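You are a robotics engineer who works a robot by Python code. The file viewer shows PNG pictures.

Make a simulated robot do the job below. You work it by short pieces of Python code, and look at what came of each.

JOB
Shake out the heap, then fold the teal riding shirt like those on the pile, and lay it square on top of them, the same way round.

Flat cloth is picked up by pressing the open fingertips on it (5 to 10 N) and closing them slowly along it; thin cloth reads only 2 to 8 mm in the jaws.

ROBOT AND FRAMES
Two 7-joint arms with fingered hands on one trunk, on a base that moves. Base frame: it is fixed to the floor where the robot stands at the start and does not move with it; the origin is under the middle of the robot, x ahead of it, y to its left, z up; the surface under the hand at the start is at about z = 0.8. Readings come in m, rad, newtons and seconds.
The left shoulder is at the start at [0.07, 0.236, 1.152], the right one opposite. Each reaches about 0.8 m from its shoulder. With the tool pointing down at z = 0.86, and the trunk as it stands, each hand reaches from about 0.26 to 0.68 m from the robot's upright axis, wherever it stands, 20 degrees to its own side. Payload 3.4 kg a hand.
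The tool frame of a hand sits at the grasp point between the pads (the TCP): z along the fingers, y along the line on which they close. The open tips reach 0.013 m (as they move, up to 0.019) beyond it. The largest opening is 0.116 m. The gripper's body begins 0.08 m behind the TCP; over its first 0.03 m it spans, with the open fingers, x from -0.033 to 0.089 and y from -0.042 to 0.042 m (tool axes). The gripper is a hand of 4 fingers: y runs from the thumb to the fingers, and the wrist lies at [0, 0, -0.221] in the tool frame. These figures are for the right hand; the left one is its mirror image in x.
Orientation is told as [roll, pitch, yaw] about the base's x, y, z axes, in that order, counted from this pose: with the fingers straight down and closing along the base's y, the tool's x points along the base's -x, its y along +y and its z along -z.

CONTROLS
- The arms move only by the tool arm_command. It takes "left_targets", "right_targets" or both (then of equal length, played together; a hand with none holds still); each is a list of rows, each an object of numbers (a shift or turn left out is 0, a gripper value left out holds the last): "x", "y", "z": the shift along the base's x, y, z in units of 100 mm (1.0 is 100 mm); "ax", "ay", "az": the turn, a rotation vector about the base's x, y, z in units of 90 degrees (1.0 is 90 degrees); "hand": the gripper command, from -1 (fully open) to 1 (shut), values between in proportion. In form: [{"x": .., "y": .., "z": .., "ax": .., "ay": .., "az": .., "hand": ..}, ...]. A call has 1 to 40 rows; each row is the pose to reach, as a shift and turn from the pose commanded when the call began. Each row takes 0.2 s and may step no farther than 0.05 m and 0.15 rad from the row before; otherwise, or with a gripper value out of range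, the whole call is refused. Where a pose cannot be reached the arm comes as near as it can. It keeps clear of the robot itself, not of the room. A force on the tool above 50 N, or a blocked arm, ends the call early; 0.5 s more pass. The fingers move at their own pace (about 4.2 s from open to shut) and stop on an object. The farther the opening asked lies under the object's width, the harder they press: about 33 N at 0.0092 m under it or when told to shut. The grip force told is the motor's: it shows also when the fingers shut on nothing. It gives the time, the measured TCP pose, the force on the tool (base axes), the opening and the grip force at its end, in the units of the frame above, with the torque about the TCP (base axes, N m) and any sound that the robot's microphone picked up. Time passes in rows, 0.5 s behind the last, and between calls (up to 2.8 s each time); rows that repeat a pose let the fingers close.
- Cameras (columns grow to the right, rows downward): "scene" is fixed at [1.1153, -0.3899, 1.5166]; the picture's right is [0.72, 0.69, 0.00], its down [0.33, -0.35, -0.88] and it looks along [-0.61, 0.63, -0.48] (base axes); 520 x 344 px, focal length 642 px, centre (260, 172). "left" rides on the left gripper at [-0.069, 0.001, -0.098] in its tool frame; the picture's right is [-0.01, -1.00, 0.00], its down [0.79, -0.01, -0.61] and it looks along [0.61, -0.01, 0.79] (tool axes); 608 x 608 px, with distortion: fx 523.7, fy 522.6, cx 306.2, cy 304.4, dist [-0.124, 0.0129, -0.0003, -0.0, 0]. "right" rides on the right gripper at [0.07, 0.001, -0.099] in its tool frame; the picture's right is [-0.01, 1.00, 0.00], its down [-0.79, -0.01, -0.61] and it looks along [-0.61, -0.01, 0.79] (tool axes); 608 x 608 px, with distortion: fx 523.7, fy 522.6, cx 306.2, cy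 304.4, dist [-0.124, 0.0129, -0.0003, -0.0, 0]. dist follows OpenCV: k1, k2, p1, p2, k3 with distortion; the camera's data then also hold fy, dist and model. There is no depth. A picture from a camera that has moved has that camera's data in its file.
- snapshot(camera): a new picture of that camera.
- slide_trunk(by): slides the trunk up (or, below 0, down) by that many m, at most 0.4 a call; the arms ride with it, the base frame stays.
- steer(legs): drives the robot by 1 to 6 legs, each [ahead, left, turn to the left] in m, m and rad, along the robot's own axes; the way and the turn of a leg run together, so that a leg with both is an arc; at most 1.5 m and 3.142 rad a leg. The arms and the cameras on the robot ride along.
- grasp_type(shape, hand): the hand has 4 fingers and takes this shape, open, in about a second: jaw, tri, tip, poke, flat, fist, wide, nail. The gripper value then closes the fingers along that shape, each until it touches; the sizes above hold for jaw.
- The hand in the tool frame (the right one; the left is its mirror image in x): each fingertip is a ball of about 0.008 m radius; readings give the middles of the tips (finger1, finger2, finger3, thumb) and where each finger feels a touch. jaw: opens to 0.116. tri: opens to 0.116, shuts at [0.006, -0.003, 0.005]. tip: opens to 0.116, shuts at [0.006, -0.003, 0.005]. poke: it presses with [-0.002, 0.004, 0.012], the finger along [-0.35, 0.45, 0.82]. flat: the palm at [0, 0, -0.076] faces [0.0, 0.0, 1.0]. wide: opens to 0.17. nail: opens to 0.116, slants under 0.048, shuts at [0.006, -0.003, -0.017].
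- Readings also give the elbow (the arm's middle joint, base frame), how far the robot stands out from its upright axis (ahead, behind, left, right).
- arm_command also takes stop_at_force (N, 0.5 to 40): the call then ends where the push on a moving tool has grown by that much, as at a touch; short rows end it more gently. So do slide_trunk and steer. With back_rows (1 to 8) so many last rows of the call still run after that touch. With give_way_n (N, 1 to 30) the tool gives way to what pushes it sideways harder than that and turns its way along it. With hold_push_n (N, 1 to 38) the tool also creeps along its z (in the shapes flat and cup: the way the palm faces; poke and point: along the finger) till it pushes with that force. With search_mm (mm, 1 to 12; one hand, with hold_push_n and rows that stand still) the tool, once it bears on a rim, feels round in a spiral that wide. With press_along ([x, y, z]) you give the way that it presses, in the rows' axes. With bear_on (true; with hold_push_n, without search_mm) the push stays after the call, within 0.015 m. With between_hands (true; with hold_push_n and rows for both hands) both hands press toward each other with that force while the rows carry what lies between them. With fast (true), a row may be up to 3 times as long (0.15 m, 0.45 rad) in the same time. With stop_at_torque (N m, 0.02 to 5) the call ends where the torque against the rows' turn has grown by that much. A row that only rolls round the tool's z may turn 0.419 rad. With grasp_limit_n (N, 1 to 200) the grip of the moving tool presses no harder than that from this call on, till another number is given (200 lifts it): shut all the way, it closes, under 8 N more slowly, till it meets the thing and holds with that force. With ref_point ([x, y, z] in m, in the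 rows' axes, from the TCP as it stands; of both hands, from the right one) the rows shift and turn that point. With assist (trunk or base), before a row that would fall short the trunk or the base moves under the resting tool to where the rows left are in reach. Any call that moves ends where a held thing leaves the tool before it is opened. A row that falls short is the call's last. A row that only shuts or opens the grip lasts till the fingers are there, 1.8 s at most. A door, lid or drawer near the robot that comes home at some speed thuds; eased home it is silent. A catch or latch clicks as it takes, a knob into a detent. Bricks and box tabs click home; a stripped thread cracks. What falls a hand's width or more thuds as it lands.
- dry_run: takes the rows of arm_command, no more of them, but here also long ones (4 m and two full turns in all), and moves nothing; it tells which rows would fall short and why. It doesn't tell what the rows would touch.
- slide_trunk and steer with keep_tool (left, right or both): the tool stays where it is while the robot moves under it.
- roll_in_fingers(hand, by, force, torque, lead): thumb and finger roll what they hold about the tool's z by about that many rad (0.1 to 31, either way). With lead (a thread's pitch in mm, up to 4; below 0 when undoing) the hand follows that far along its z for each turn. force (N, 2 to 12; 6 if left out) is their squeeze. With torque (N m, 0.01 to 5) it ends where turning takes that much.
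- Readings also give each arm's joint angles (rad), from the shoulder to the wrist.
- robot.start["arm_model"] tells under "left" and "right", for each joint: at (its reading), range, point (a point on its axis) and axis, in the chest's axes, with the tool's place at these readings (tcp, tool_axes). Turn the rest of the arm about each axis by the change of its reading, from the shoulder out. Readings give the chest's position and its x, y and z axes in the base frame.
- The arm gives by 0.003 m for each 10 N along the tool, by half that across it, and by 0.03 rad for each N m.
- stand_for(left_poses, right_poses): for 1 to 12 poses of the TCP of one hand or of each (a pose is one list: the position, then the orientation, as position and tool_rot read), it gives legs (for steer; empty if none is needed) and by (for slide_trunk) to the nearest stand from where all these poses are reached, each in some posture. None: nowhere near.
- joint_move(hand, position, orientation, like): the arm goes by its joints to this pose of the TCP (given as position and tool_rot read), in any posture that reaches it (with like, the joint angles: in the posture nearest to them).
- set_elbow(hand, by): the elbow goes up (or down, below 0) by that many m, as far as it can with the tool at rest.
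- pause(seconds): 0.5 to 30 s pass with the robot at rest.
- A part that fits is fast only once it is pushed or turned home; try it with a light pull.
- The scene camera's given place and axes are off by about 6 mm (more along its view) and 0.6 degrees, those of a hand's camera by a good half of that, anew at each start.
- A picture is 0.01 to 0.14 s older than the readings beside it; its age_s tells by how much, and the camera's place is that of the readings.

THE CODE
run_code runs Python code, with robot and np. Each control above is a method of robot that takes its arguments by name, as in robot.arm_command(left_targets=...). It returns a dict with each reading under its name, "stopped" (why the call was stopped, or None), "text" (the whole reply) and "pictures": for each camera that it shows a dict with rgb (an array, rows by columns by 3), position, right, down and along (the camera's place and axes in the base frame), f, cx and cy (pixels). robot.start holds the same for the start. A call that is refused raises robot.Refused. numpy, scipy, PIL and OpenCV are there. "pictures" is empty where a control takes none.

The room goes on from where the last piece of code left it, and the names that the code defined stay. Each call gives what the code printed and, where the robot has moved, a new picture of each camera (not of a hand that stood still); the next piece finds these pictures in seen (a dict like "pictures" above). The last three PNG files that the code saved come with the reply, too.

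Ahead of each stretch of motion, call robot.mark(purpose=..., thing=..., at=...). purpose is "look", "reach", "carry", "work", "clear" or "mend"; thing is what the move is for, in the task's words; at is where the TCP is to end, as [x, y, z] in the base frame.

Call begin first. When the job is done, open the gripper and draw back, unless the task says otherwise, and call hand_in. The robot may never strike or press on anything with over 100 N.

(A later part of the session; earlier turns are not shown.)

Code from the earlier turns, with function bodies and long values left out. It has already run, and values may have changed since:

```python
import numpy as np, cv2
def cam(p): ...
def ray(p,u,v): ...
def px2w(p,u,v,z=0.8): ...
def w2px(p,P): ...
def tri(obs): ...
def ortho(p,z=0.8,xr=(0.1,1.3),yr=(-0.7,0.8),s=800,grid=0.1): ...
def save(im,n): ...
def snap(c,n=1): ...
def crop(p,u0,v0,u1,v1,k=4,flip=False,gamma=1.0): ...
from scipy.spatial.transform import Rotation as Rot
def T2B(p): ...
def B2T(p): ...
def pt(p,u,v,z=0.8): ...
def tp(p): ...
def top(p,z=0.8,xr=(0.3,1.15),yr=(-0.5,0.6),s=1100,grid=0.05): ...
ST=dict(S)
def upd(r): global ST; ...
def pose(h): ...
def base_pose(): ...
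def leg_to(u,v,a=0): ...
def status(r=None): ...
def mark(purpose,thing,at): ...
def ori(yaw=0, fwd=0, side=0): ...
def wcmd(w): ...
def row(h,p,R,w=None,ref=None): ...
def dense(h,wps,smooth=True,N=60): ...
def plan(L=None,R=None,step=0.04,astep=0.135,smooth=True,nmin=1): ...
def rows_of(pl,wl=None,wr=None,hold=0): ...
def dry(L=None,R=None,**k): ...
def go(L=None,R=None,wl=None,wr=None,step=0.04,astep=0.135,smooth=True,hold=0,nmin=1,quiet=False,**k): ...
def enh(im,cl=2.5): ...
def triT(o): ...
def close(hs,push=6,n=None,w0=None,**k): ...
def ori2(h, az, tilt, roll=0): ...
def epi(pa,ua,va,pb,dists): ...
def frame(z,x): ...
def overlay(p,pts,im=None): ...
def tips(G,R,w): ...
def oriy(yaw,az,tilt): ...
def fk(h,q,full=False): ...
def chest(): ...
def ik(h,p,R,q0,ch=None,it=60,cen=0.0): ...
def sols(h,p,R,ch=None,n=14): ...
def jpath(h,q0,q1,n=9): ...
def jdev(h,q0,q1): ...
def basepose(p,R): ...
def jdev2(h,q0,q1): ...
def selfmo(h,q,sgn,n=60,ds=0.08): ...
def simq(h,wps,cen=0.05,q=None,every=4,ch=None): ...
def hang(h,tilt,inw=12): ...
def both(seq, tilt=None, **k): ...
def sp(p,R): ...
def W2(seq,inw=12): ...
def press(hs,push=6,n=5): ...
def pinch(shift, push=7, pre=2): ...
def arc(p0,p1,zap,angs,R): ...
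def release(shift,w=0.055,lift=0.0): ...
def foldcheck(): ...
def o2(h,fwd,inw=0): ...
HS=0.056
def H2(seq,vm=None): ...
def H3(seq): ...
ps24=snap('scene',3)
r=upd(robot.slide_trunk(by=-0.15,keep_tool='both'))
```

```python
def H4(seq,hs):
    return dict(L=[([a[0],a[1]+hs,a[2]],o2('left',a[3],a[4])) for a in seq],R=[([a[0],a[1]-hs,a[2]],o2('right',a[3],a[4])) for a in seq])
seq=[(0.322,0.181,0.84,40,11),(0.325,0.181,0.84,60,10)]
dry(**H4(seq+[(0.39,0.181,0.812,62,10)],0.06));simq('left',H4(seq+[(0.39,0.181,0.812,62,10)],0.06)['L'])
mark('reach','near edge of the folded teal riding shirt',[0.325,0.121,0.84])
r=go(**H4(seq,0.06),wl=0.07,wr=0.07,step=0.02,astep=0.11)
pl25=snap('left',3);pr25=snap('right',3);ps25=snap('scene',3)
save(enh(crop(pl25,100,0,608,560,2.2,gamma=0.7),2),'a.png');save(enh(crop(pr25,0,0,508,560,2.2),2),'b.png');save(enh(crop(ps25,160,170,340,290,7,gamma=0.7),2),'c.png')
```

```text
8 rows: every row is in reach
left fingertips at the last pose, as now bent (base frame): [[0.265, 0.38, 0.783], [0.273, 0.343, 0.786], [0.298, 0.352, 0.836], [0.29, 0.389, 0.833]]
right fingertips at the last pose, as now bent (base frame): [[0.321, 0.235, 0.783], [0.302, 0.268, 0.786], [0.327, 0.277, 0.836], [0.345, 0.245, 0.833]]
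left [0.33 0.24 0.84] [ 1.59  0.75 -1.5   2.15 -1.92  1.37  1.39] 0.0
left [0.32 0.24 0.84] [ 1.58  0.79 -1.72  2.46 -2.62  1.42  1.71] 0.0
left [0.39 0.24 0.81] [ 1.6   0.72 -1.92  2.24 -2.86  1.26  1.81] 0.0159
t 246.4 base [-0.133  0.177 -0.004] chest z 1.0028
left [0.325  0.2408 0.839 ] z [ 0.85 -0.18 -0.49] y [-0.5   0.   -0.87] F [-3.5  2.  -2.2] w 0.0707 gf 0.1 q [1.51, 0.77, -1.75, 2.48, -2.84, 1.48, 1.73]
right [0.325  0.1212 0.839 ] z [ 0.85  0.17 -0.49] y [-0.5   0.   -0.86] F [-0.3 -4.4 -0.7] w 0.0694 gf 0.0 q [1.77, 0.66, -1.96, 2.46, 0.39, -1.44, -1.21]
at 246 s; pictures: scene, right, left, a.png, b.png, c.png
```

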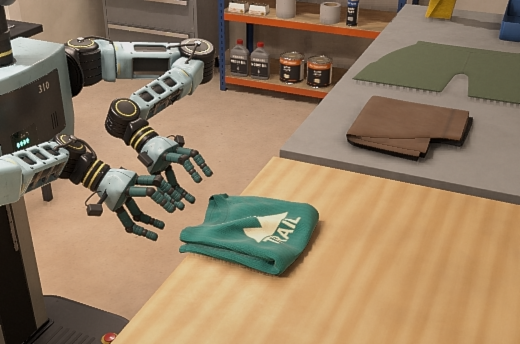

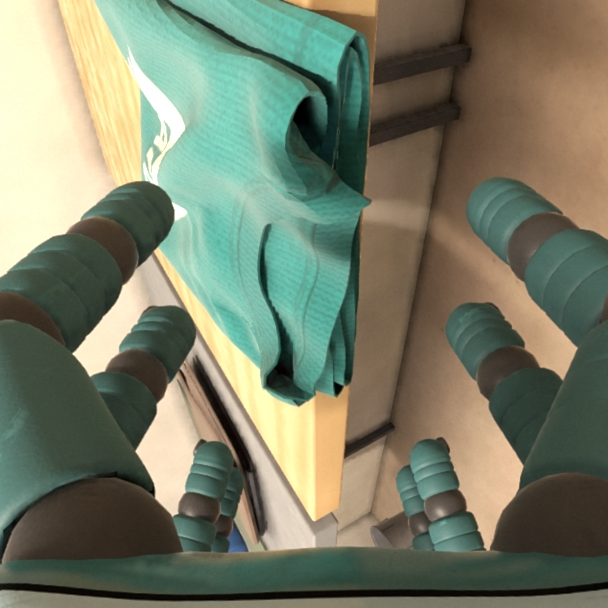

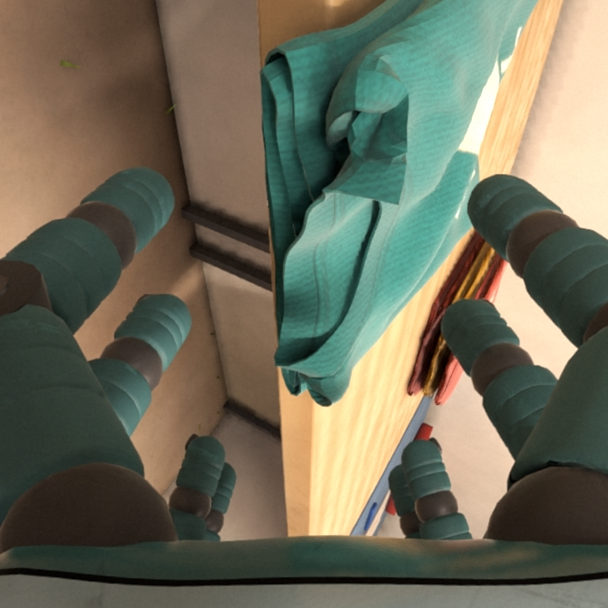

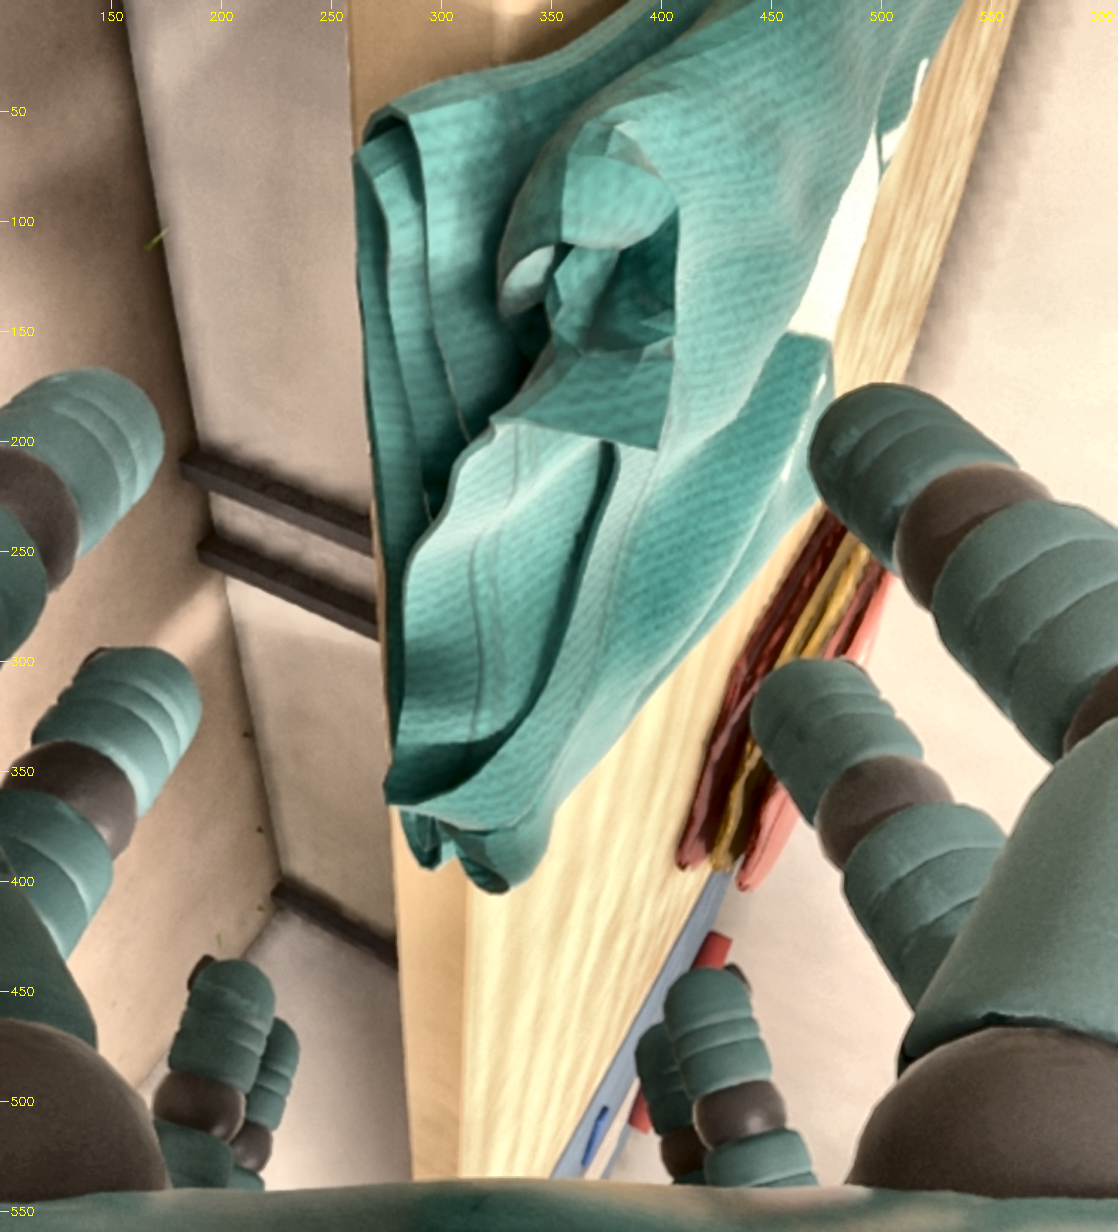

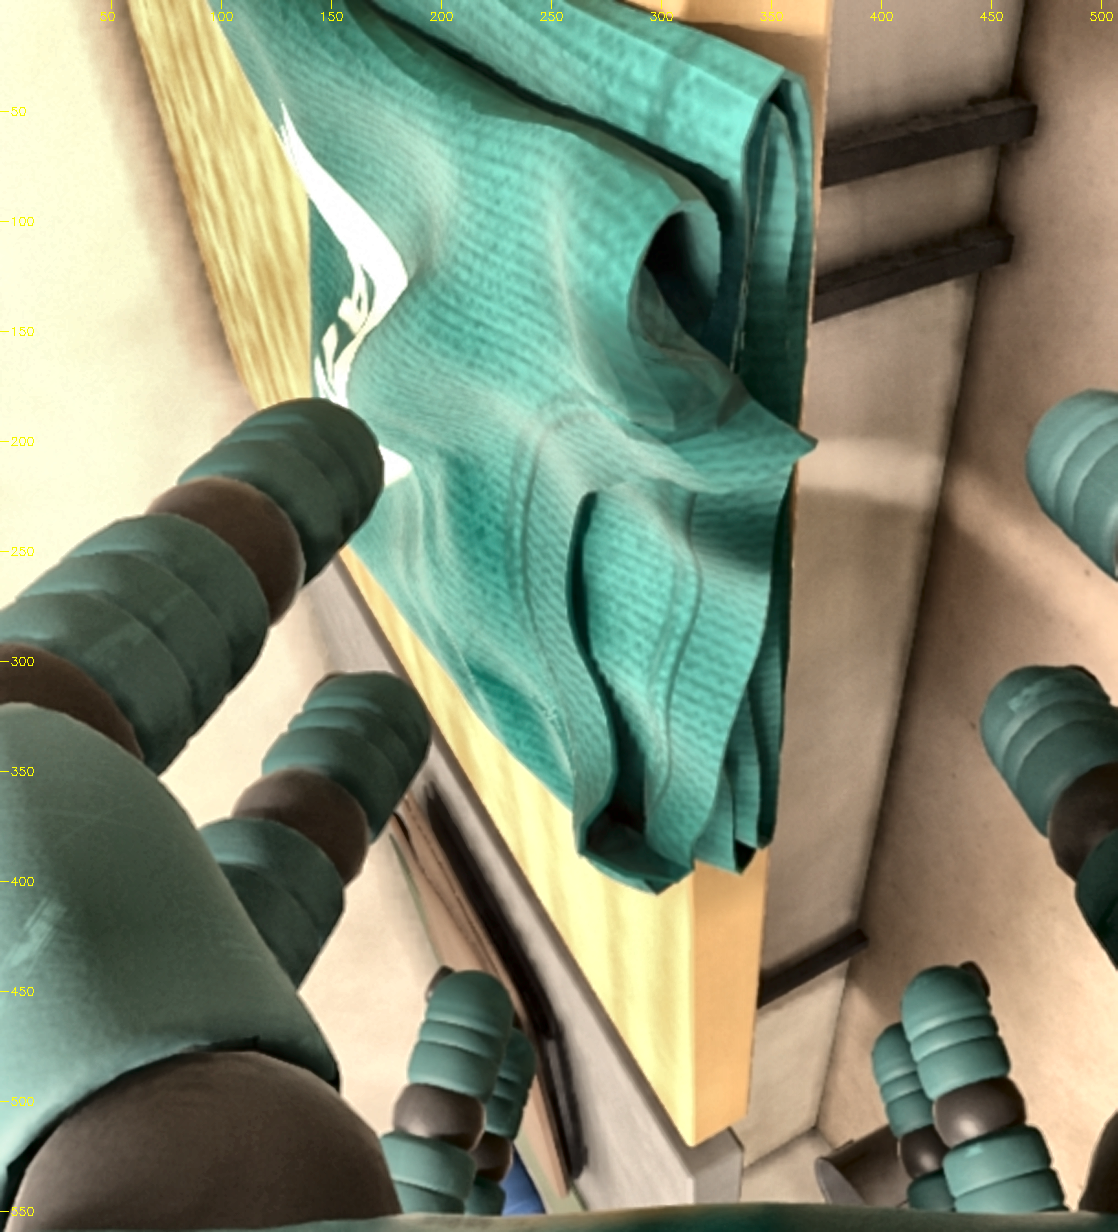

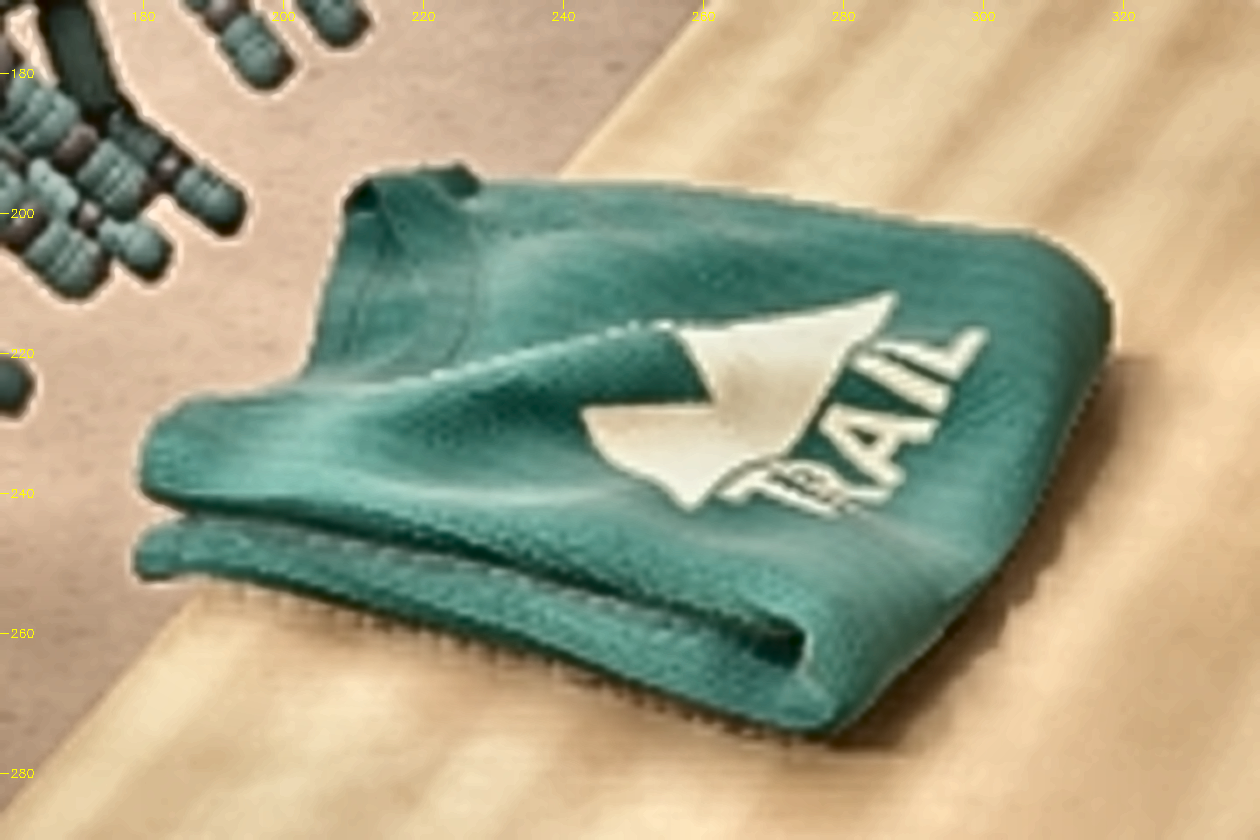

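```python
print(pose('left'),pose('right'),base_pose())
from PIL import Image
save(pl25['rgb'],'a.png'); save(pr25['rgb'],'b.png'); save(ps25['rgb'],'c.png')
```

```text
(array([0.32499129, 0.24082932, 0.839     ]), array([[-1.52137958e-01, -4.99838303e-01,  8.52652164e-01],
       [-9.84532437e-01,  7.99467267e-04, -1.75200576e-01],
       [ 8.68902910e-02, -8.66118371e-01, -4.92228651e-01]])) (array([0.32501219, 0.1211744 , 0.839     ]), array([[ 0.15050548, -0.50265678,  0.85128389],
       [-0.9846055 ,  0.00120358,  0.17478719],
       [-0.08888255, -0.86448523, -0.49473748]])) (np.float64(-0.13316064877690653), np.float64(0.17686800620042437), np.float64(-0.003519142918809226))
at 246 s; pictures: a.png, b.png, c.png
```

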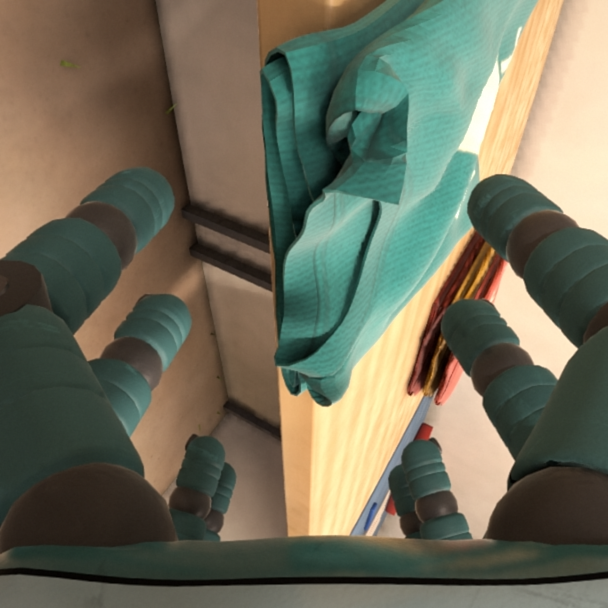

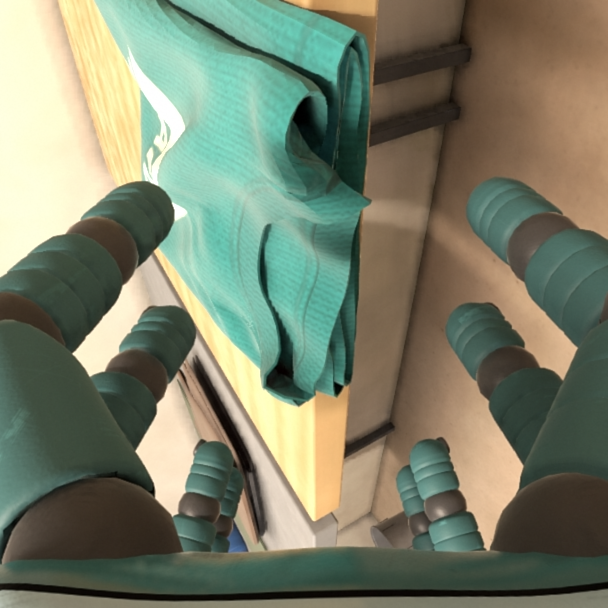

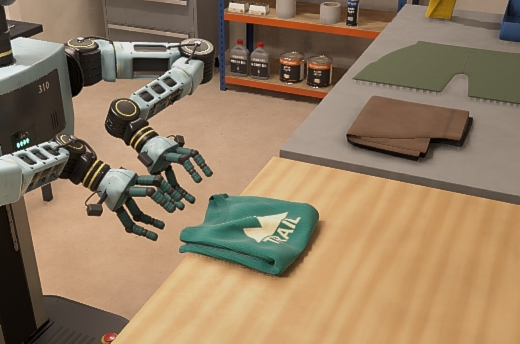

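```python
a=crop(pl25,220,0,540,440,3,gamma=0.7); b=crop(pr25,90,0,410,440,3,gamma=0.7)
save(np.rot90(a,1),'a.png'); save(np.rot90(b,-1),'b.png'); save(crop(ps25,150,170,350,300,5,gamma=0.7),'c.png')
```

```text
at 246 s; pictures: a.png, b.png, c.png
```

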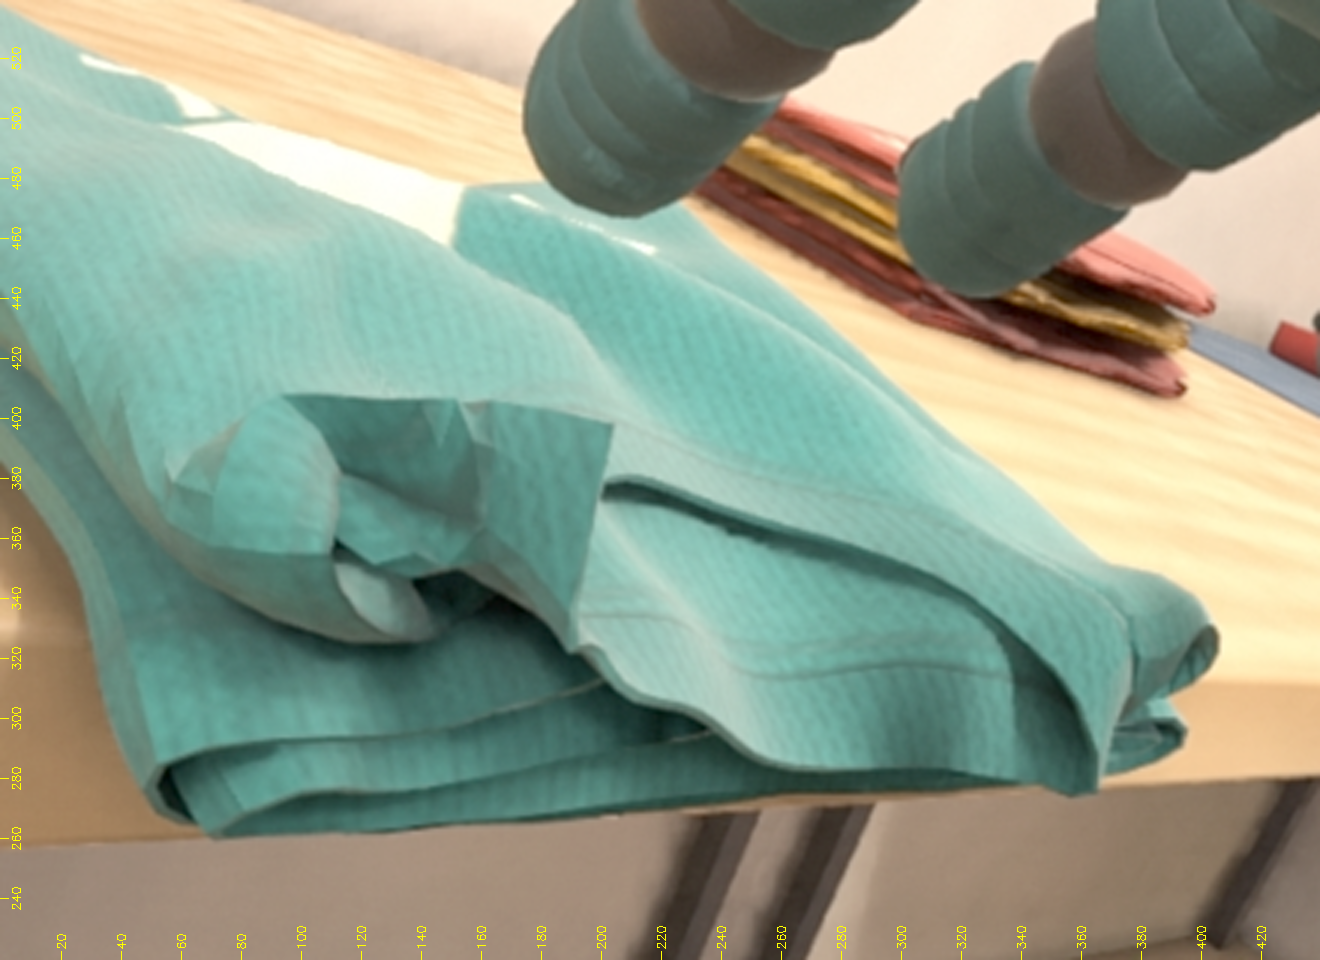

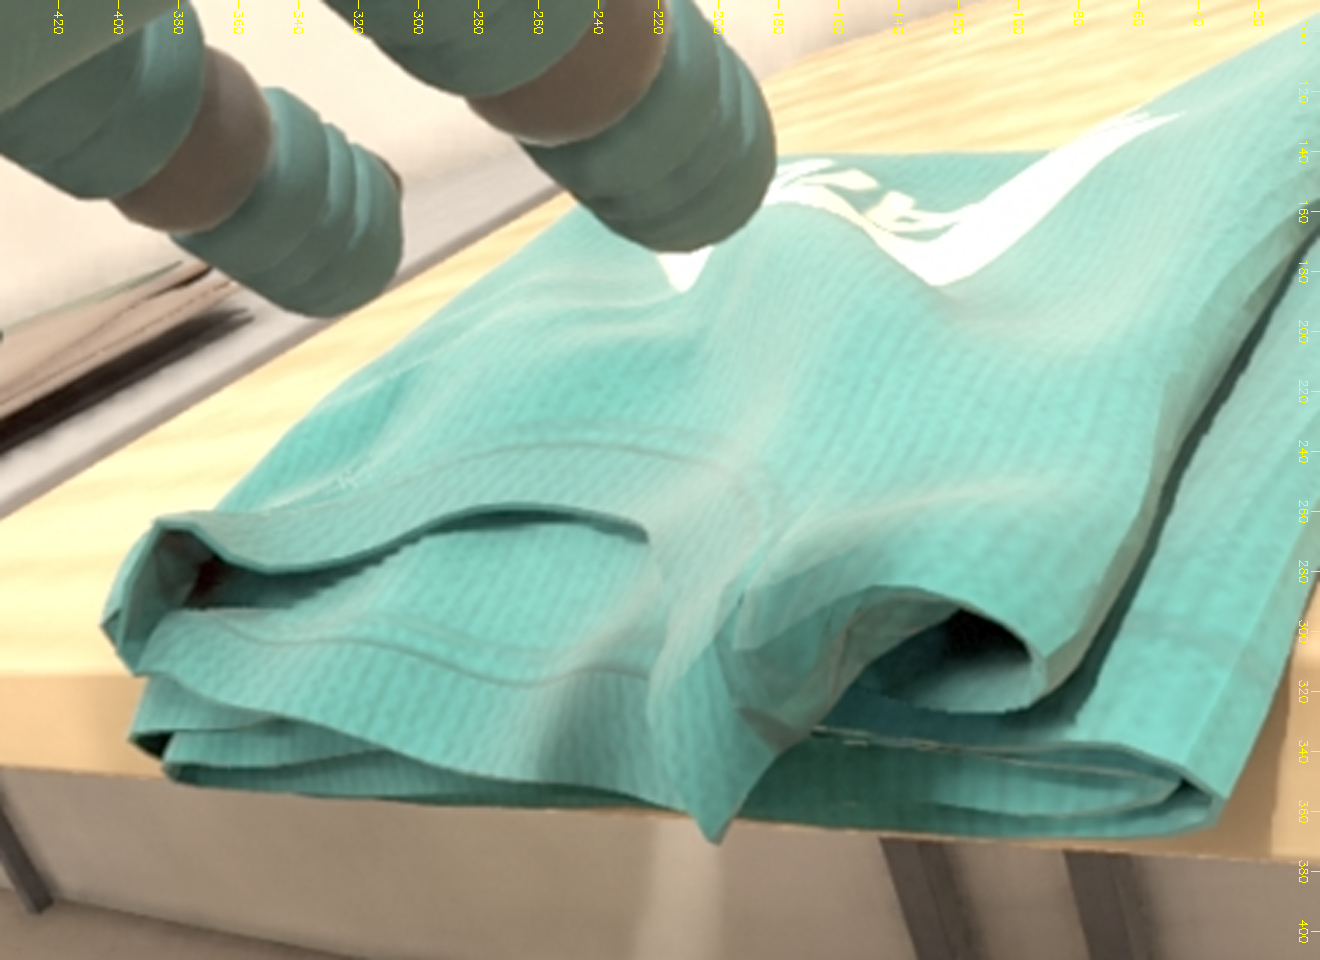

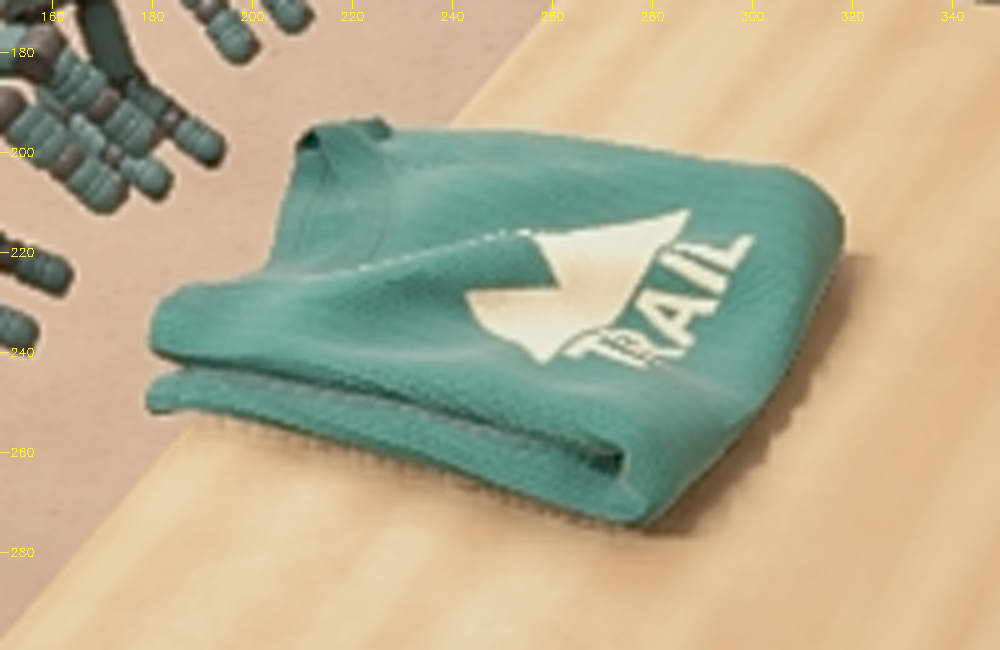

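```python
print('Lhem',triT([(pl25,277,52),(pr25,336,395)]))
print('Lhem low',triT([(pl25,261,72),(pr25,348,383)]))
print('Rhem',triT([(pl25,296,393),(pr25,355,33)]))
print('Rneck',triT([(pl25,276,363),(pr25,370,200)]))
print('Lneck',triT([(pl25,398,203),(pr25,263,386)]))
print('Lneck2',triT([(pl25,323,190),(pr25,313,392)]))
print('Rsh',triT([(pl25,325,405),(pr25,310,92)]))
print('Lsh',triT([(pl25,378,58),(pr25,298,404)]))
print('Lneck3',triT([(pl25,398,203),(ps25,212,195)]),triT([(pl25,407,95),(ps25,227,194)]))
for h in('left','right'):
    for G,f in(([0.39,0.24,0.812],62),([0.385,0.24,0.81],62),([0.39,0.24,0.812],75)):
        print(np.round(tips(np.array(G),o2('left',f,10),0.07),3).tolist())
    break
```

```text
Lhem (array([0.3756, 0.2691, 0.796 ]), array([0.0034, 0.0034]))
Lhem low (array([0.3752, 0.262 , 0.7898]), array([0.004, 0.004]))
Rhem (array([0.3801, 0.0892, 0.7959]), array([0.0055, 0.0055]))
Rneck (array([0.3634, 0.1367, 0.7971]), array([0.0045, 0.0045]))
Lneck (array([0.3762, 0.2321, 0.8365]), array([0.0042, 0.0042]))
Lneck2 (array([0.3649, 0.2361, 0.8171]), array([0.004, 0.004]))
Rsh (array([0.3749, 0.1008, 0.8149]), array([0.0064, 0.0064]))
Lsh (array([0.3824, 0.2703, 0.8195]), array([0.0073, 0.0073]))
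Lneck3 (array([0.3759, 0.2344, 0.8416]), array([0.0008, 0.0008])) (array([0.3968, 0.259 , 0.8338]), array([0.0024, 0.0024]))
[[0.417, 0.258, 0.846], [0.377, 0.258, 0.77], [0.412, 0.22, 0.849], [0.371, 0.22, 0.773]]
[[0.412, 0.258, 0.844], [0.372, 0.258, 0.768], [0.407, 0.22, 0.847], [0.366, 0.22, 0.771]]
[[0.409, 0.258, 0.851], [0.387, 0.258, 0.768], [0.403, 0.22, 0.853], [0.38, 0.22, 0.77]]
at 246 s; pictures: none, as the robot has not moved
```

```python
print('edge L',[np.round(pt(pl25,*q,0.80),4) for q in[(310,420),(312,500),(311,460)]])
print('edge R',[np.round(pt(pr25,*q,0.80),4) for q in[(314,420),(313,480)]])
save(np.rot90(crop(pl25,240,380,360,540,5),1),'a.png');save(np.rot90(crop(pr25,280,380,400,540,5),-1),'b.png')
seq=[(0.389,0.185,0.808,62,10)]
dry(**H4(seq,0.058))
seq2=seq+[(0.40,0.185,0.87,50,10),(0.46,0.185,0.98,35,10),(0.52,0.185,1.07,25,10),(0.53,0.185,1.12,25,10)]
dry(**H4(seq2,0.058))
for h,k in(('left','L'),('right','R')):
    try: print(simq(h,H4(seq2,0.058)[k]))
    except Exception as e: print(e)
```

```text
edge L [array([0.4006, 0.0346, 0.8   ]), array([ 0.4083, -0.1141,  0.8   ]), array([ 0.4038, -0.0281,  0.8   ])]
edge R [array([0.3845, 0.3048, 0.8   ]), array([0.3854, 0.3909, 0.8   ])]
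2 rows: every row is in reach
left fingertips at the last pose, as now bent (base frame): [[0.257, 0.379, 0.767], [0.265, 0.342, 0.77], [0.303, 0.356, 0.846], [0.295, 0.393, 0.843]]
right fingertips at the last pose, as now bent (base frame): [[0.312, 0.237, 0.767], [0.293, 0.27, 0.77], [0.331, 0.285, 0.846], [0.349, 0.253, 0.843]]
11 rows: left hand would fall short: row 11 (row 11: the arm is stretched; short by 0.038 m and 0.0 rad; the last pose is in reach with the trunk moved by 0.05 m; with assist the robot looks for a place from which the rows are in reach)
right hand would fall short: row 10, 11 (row 10: the arm is stretched; short by 0.004 m and 0.0 rad; the last pose is in reach with the trunk moved by 0.2 m; with assist the robot looks for a place from which the rows are in reach)
left fingertips at the last pose, as now bent (base frame): [[0.368, 0.421, 1.095], [0.379, 0.385, 1.101], [0.451, 0.413, 1.138], [0.44, 0.449, 1.132]]
right fingertips at the last pose, as now bent (base frame): [[0.422, 0.28, 1.095], [0.406, 0.314, 1.101], [0.479, 0.342, 1.137], [0.495, 0.308, 1.132]]
left [0.36 0.24 0.82] [ 1.54  0.76 -1.85  2.36 -2.86  1.35  1.77] 0.0123
left [0.42 0.24 0.92] [ 1.84  0.7  -1.63  1.99 -2.03  1.22  1.33] 0.0
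left [0.51 0.24 1.05] [ 2.    0.27 -1.5   0.97 -1.51  1.47  0.69] 0.0
left [0.53 0.24 1.12] [ 2.11  0.01 -1.48  0.43 -1.45  1.62  0.44] 0.0243
[ 2.11343153  0.0142708  -1.47892752  0.43491    -1.4523643   1.62086703
  0.43916251]
right [0.36 0.12 0.82] [ 1.69  0.64 -1.97  2.32  0.31 -1.36 -1.24] 0.0
right [0.42 0.13 0.92] [ 1.86  0.62 -1.65  1.95  1.11 -1.23 -1.77] 0.0
right [0.51 0.13 1.05] [ 1.99  0.19 -1.47  0.91  1.59 -1.48 -2.44] 0.0
right [0.53 0.13 1.12] [ 2.09 -0.02 -1.4   0.43  1.6  -1.63 -2.67] 0.0294
[ 2.09472695 -0.02485461 -1.40067205  0.43491     1.60106447 -1.6300176
 -2.66663015]
at 246 s; pictures: scene, a.png, b.png
```

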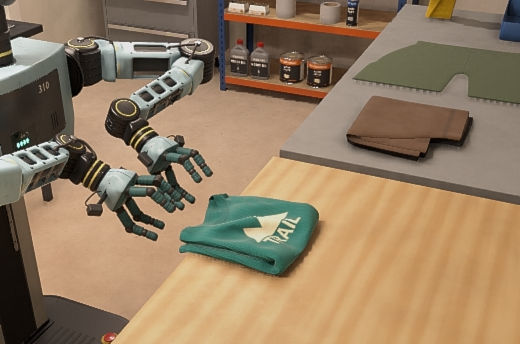

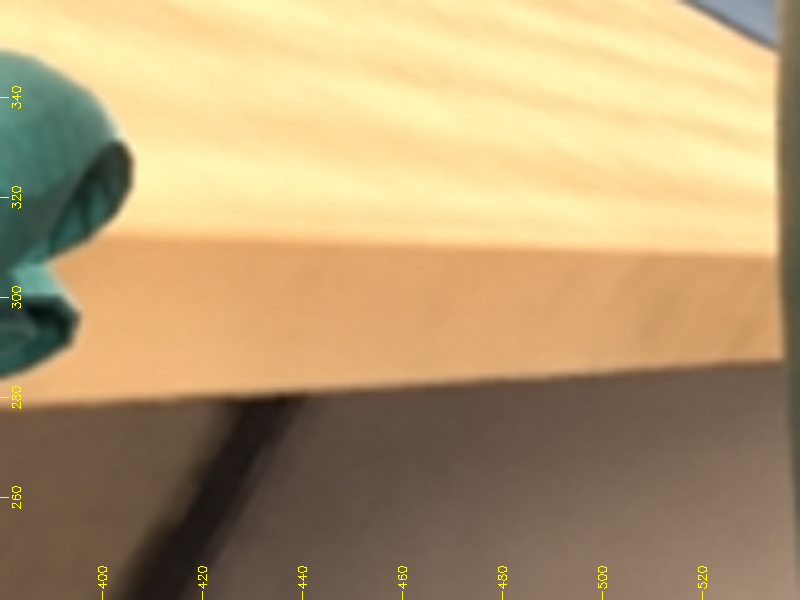

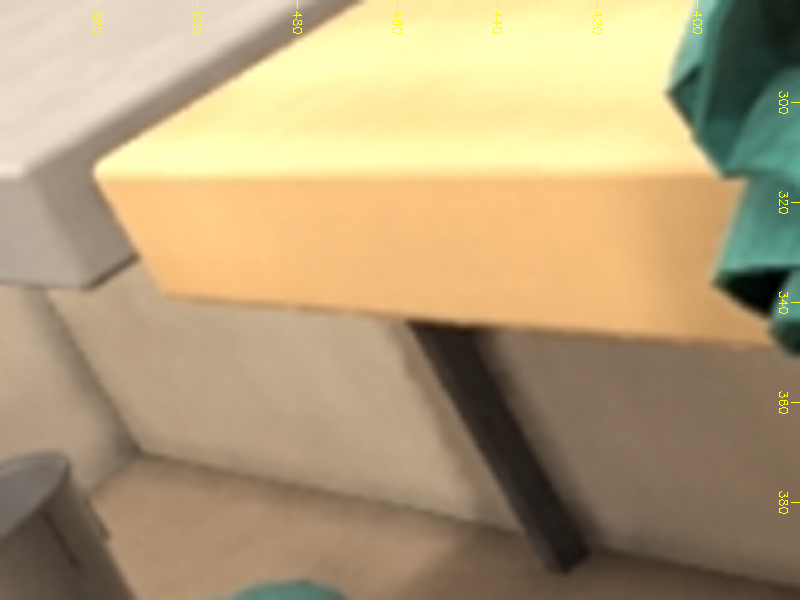

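```python
g=ps25['rgb'].astype(float)
save(crop(ps25,130,140,290,320,5),'c.png')
for q in[(243,194),(187,255),(151,299),(275,157)]: print(q,np.round(pt(ps25,*q,0.8),4))
for h,p in(('left',pl25),('right',pr25)):
    G,R=pose(h)
    print(h,[np.round(w2px(p,T2B(t)),1).tolist() for t in tips(G,R,ST[h+'_grip_width'])], 'cam',np.round(B2T(p['position']),3))
    print({k:v for k,v in ST.items() if k.startswith(h) and ('tip' in k or 'finger' in k or 'touch' in k)})
print('hemR scene',triT([(ps25,179.5,251),(pr25,355,33)]),triT([(ps25,179.5,251),(pl25,296,393)]))
```

```text
(243, 194) [0.404  0.3268 0.8   ]
(187, 255) [0.3981 0.0834 0.8   ]
(151, 299) [ 0.4017 -0.051   0.8   ]
(275, 157) [0.4043 0.5152 0.8   ]
left [[504.6, 207.2], [108.4, 203.6], [470.9, 338.1], [139.2, 335.5]] cam [0.252 0.327 0.88 ]
{'left_fingertips': [[-0.019, 0.0431, 0.0054], [0.0189, 0.043, 0.0049], [0.0194, -0.0429, 0.0049], [-0.0188, -0.0435, 0.0055]]}
right [[141.8, 334.3], [466.8, 331.9], [108.8, 203.4], [496.4, 200.0]] cam [0.251 0.036 0.881]
{'right_fingertips': [[0.0191, 0.0431, 0.0046], [-0.0191, 0.0428, 0.005], [-0.0202, -0.0429, 0.005], [0.018, -0.0434, 0.0051]]}
hemR scene (array([0.3761, 0.0906, 0.7947]), array([0.0032, 0.0032])) (array([0.3813, 0.0891, 0.8007]), array([0.0019, 0.0019]))
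at 246 s; pictures: c.png
```

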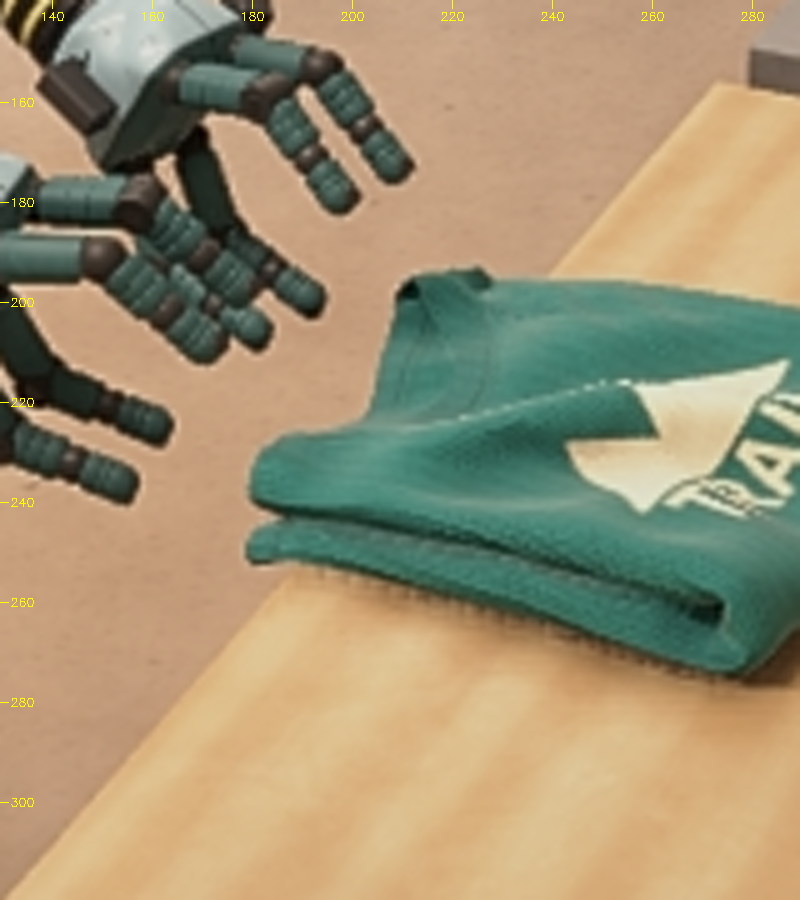

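```python
def fromL(Lu,Lz,w,f):
    a=np.radians(f);zt=np.array([np.sin(a),-np.cos(a)]);up=np.array([np.cos(a),np.sin(a)])
    return np.array([Lu,Lz])+up*(w/2+0.008)-zt*0.005
def rowsLW(seq,vm,hs,inw=10):
    # seq of (Lu,Lz,w,fwd): one row each, from the pose last commanded (≈ measured)
    kw={}
    for h,s in(('left',1),('right',-1)):
        p0,R0_=pose(h);rows=[]
        for Lu,Lz,w,f in seq:
            u,z=fromL(Lu,Lz,w,f);d=T2B(np.array([u,vm+s*hs,z])-p0)*10
            rv=T2B(Rot.from_matrix(o2(h,f,inw)@R0_.T).as_rotvec())/(np.pi/2)
            rows.append(dict(x=float(d[0]),y=float(d[1]),z=float(d[2]),ax=float(rv[0]),ay=float(rv[1]),az=float(rv[2]),hand=wcmd(w)))
        kw[h+'_targets']=rows
    return kw
seq=[(0.322,0.788,.07,60.5),(0.345,0.775,.07,61),(0.368,0.770,.07,62),(0.381,0.767,.07,62),(0.383,0.757,.07,62),(0.383,0.749,.07,62)]
for w in np.linspace(0.07,0.04,7)[1:]:
    seq.append((0.383,0.824-(w+0.016)*np.sin(np.radians(62)),w,62))
print(np.round(seq,3))
kw=rowsLW(seq,0.185,0.058)
print(robot.dry_run(**kw)['text'])
print(np.round([fromL(*s) for s in seq],3))
```

```text
[[3.22e-01 7.88e-01 7.00e-02 6.05e+01]
 [3.45e-01 7.75e-01 7.00e-02 6.10e+01]
 [3.68e-01 7.70e-01 7.00e-02 6.20e+01]
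 [3.81e-01 7.67e-01 7.00e-02 6.20e+01]
 [3.83e-01 7.57e-01 7.00e-02 6.20e+01]
 [3.83e-01 7.49e-01 7.00e-02 6.20e+01]
 [3.83e-01 7.52e-01 6.50e-02 6.20e+01]
 [3.83e-01 7.57e-01 6.00e-02 6.20e+01]
 [3.83e-01 7.61e-01 5.50e-02 6.20e+01]
 [3.83e-01 7.66e-01 5.00e-02 6.20e+01]
 [3.83e-01 7.70e-01 4.50e-02 6.20e+01]
 [3.83e-01 7.75e-01 4.00e-02 6.20e+01]]
every row is in reach
left fingertips at the last pose, as now bent (base frame): [[0.26, 0.38, 0.761], [0.268, 0.343, 0.764], [0.305, 0.357, 0.84], [0.297, 0.394, 0.837]]
right fingertips at the last pose, as now bent (base frame): [[0.314, 0.238, 0.76], [0.296, 0.271, 0.763], [0.333, 0.285, 0.839], [0.351, 0.253, 0.837]]
[[0.339 0.828]
 [0.361 0.815]
 [0.384 0.81 ]
 [0.397 0.807]
 [0.399 0.797]
 [0.399 0.789]
 [0.398 0.791]
 [0.396 0.793]
 [0.395 0.795]
 [0.394 0.797]
 [0.393 0.799]
 [0.392 0.802]]
at 246 s; pictures: scene
```

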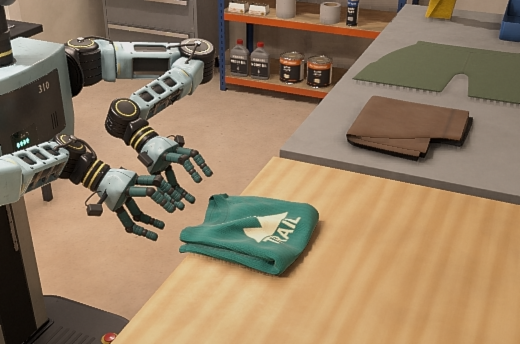

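```python
mark('reach','folded teal riding shirt, near edge',[0.392,0.185,0.802])
r=upd(robot.arm_command(**rowsLW(seq[:6],0.185,0.058)));status(r)
pl26,pr26,ps26=snap('left',2),snap('right',2),snap('scene',3)
save(np.rot90(pl26['rgb'],1),'a.png');save(np.rot90(pr26['rgb'],-1),'b.png');save(crop(ps26,150,170,350,300,5,gamma=0.7),'c.png')
print(r['text'])
```

```text
t 248.9 base [-0.133  0.177 -0.004] chest z 1.0024
left [0.3987 0.2437 0.7899] z [ 0.87 -0.17 -0.46] y [-0.47 -0.   -0.88] F [-3.7  1.8 -1.3] w 0.0707 gf 0.0 q [2.04, 0.41, -2.42, 2.2, -2.86, 1.12, 2.32]
right [0.3986 0.1277 0.7898] z [ 0.87  0.17 -0.46] y [-0.47  0.   -0.88] F [ 0.2 -4.8 -0.1] w 0.0694 gf 0.1 q [1.66, 0.58, -2.04, 2.16, 0.22, -1.25, -1.2]
time_s: 248.9
left_position: [0.2849, 0.3704, 0.7899]
left_tool_rot: [-1.089, 0.084, 1.784]
left_force: [-4.1, 0.4, -1.3]
left_moment: [0.08, -0.49, -0.14]
left_grip_width: 0.0707
left_grip_force: 0.0
left_shape: jaw
left_fingertips: [[-0.019, 0.0431, 0.0054], [0.0189, 0.043, 0.0049], [0.0194, -0.0429, 0.0049], [-0.0188, -0.0435, 0.0055]]
left_joint angles: [2.044, 0.412, -2.416, 2.196, -2.864, 1.122, 2.32]
left_elbow: [-0.015, 0.534, 1.101]
right_position: [0.3264, 0.2621, 0.7898]
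right_tool_rot: [-1.091, -0.08, 2.087]
right_force: [1.9, -4.4, -0.1]
right_moment: [0.27, 0.08, 0.7]
right_grip_width: 0.0694
right_grip_force: 0.1
right_shape: jaw
right_fingertips: [[0.0191, 0.0431, 0.0046], [-0.0191, 0.0428, 0.005], [-0.0202, -0.0429, 0.005], [0.018, -0.0434, 0.0051]]
right_joint angles: [1.662, 0.583, -2.035, 2.157, 0.223, -1.251, -1.203]
right_elbow: [0.237, -0.112, 1.011]
left joints allow a turn about the tool's z of: [5.411, -0.698]
right joints allow a turn about the tool's z of: [5.76, -2.443]
trunk travel left (down, up): [-0.509, 0.431]
robot x, y, heading: [-0.1877, 0.1174, 0.363]
stands out: [0.57, 0.26, 0.4, 0.44]
chest position: [-0.1835, 0.1177, 1.0024]
chest axes: [[0.9336, 0.3583, -0.0027], [-0.3583, 0.9336, 0.0001], [0.0026, 0.0009, 1.0]]
at 249 s; pictures: scene, right, left, a.png, b.png, c.png
```

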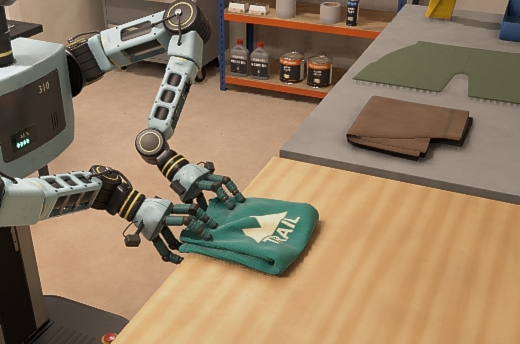

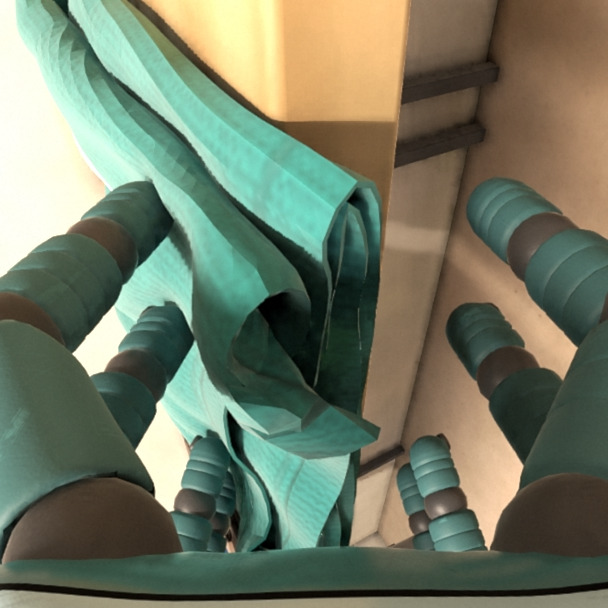

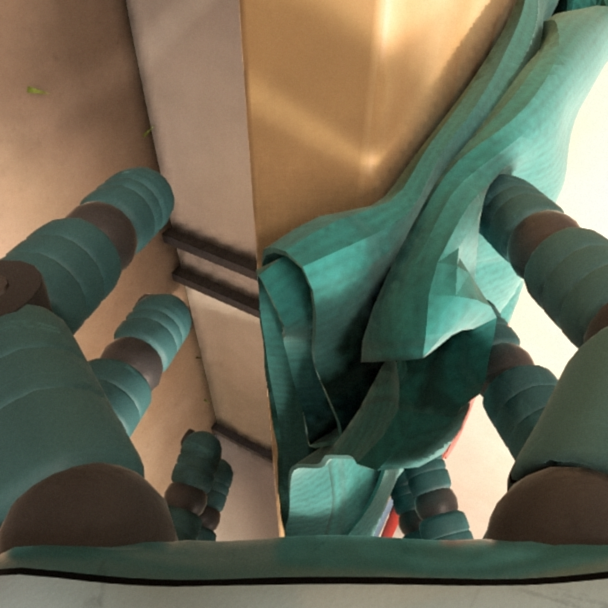

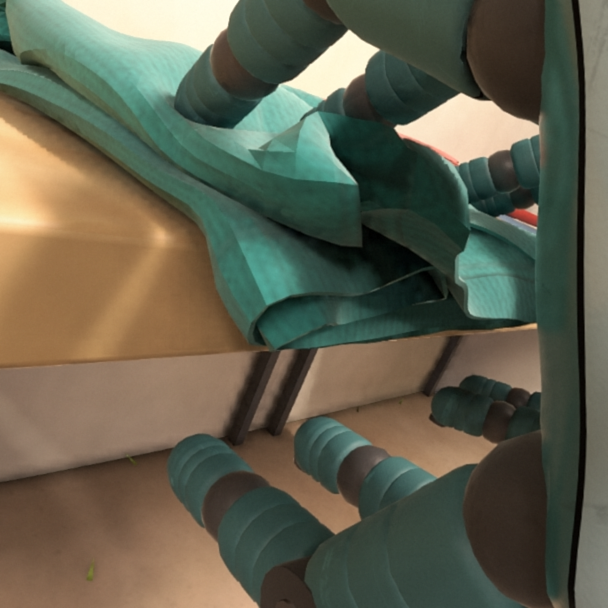

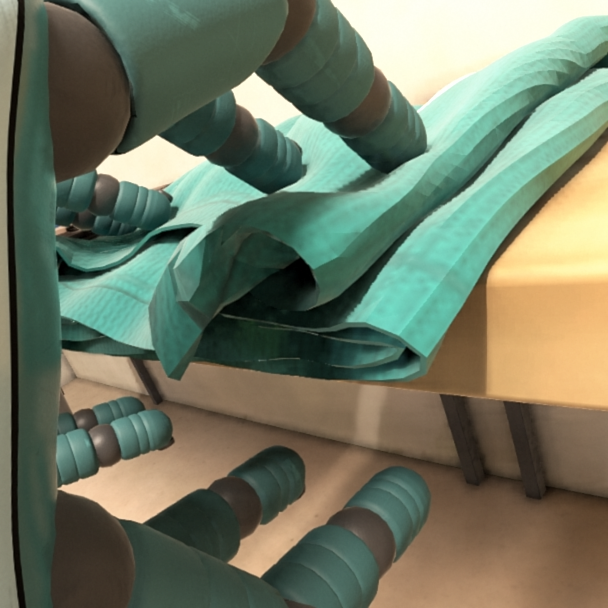

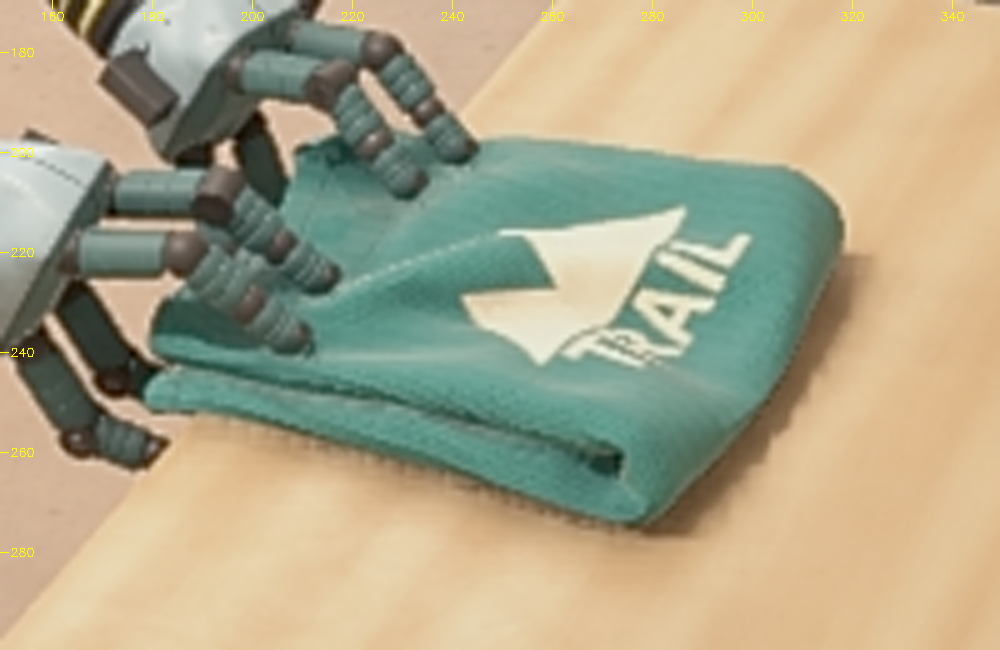

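```python
r=upd(robot.arm_command(**rowsLW(seq[6:],0.185,0.058)));status(r)
pl27,pr27,ps27=snap('left',2),snap('right',2),snap('scene',3)
save(np.rot90(pl27['rgb'],1),'a.png');save(np.rot90(pr27['rgb'],-1),'b.png');save(crop(ps27,150,170,350,300,5,gamma=0.7),'c.png')
```

```text
t 250.7 base [-0.133  0.177 -0.004] chest z 1.0025
left [0.3918 0.2436 0.8018] z [ 0.87 -0.17 -0.46] y [-0.47  0.   -0.88] F [-3.4  1.7 -2.5] w 0.0394 gf 0.0 q [2.03, 0.47, -2.36, 2.23, -2.84, 1.15, 2.24]
right [0.3915 0.1268 0.8017] z [ 0.87  0.18 -0.46] y [-0.47 -0.   -0.88] F [ 0.1 -4.4 -0.7] w 0.0403 gf 0.1 q [1.69, 0.61, -2.02, 2.2, 0.25, -1.26, -1.22]
at 251 s; pictures: scene, right, left, a.png, b.png, c.png
```

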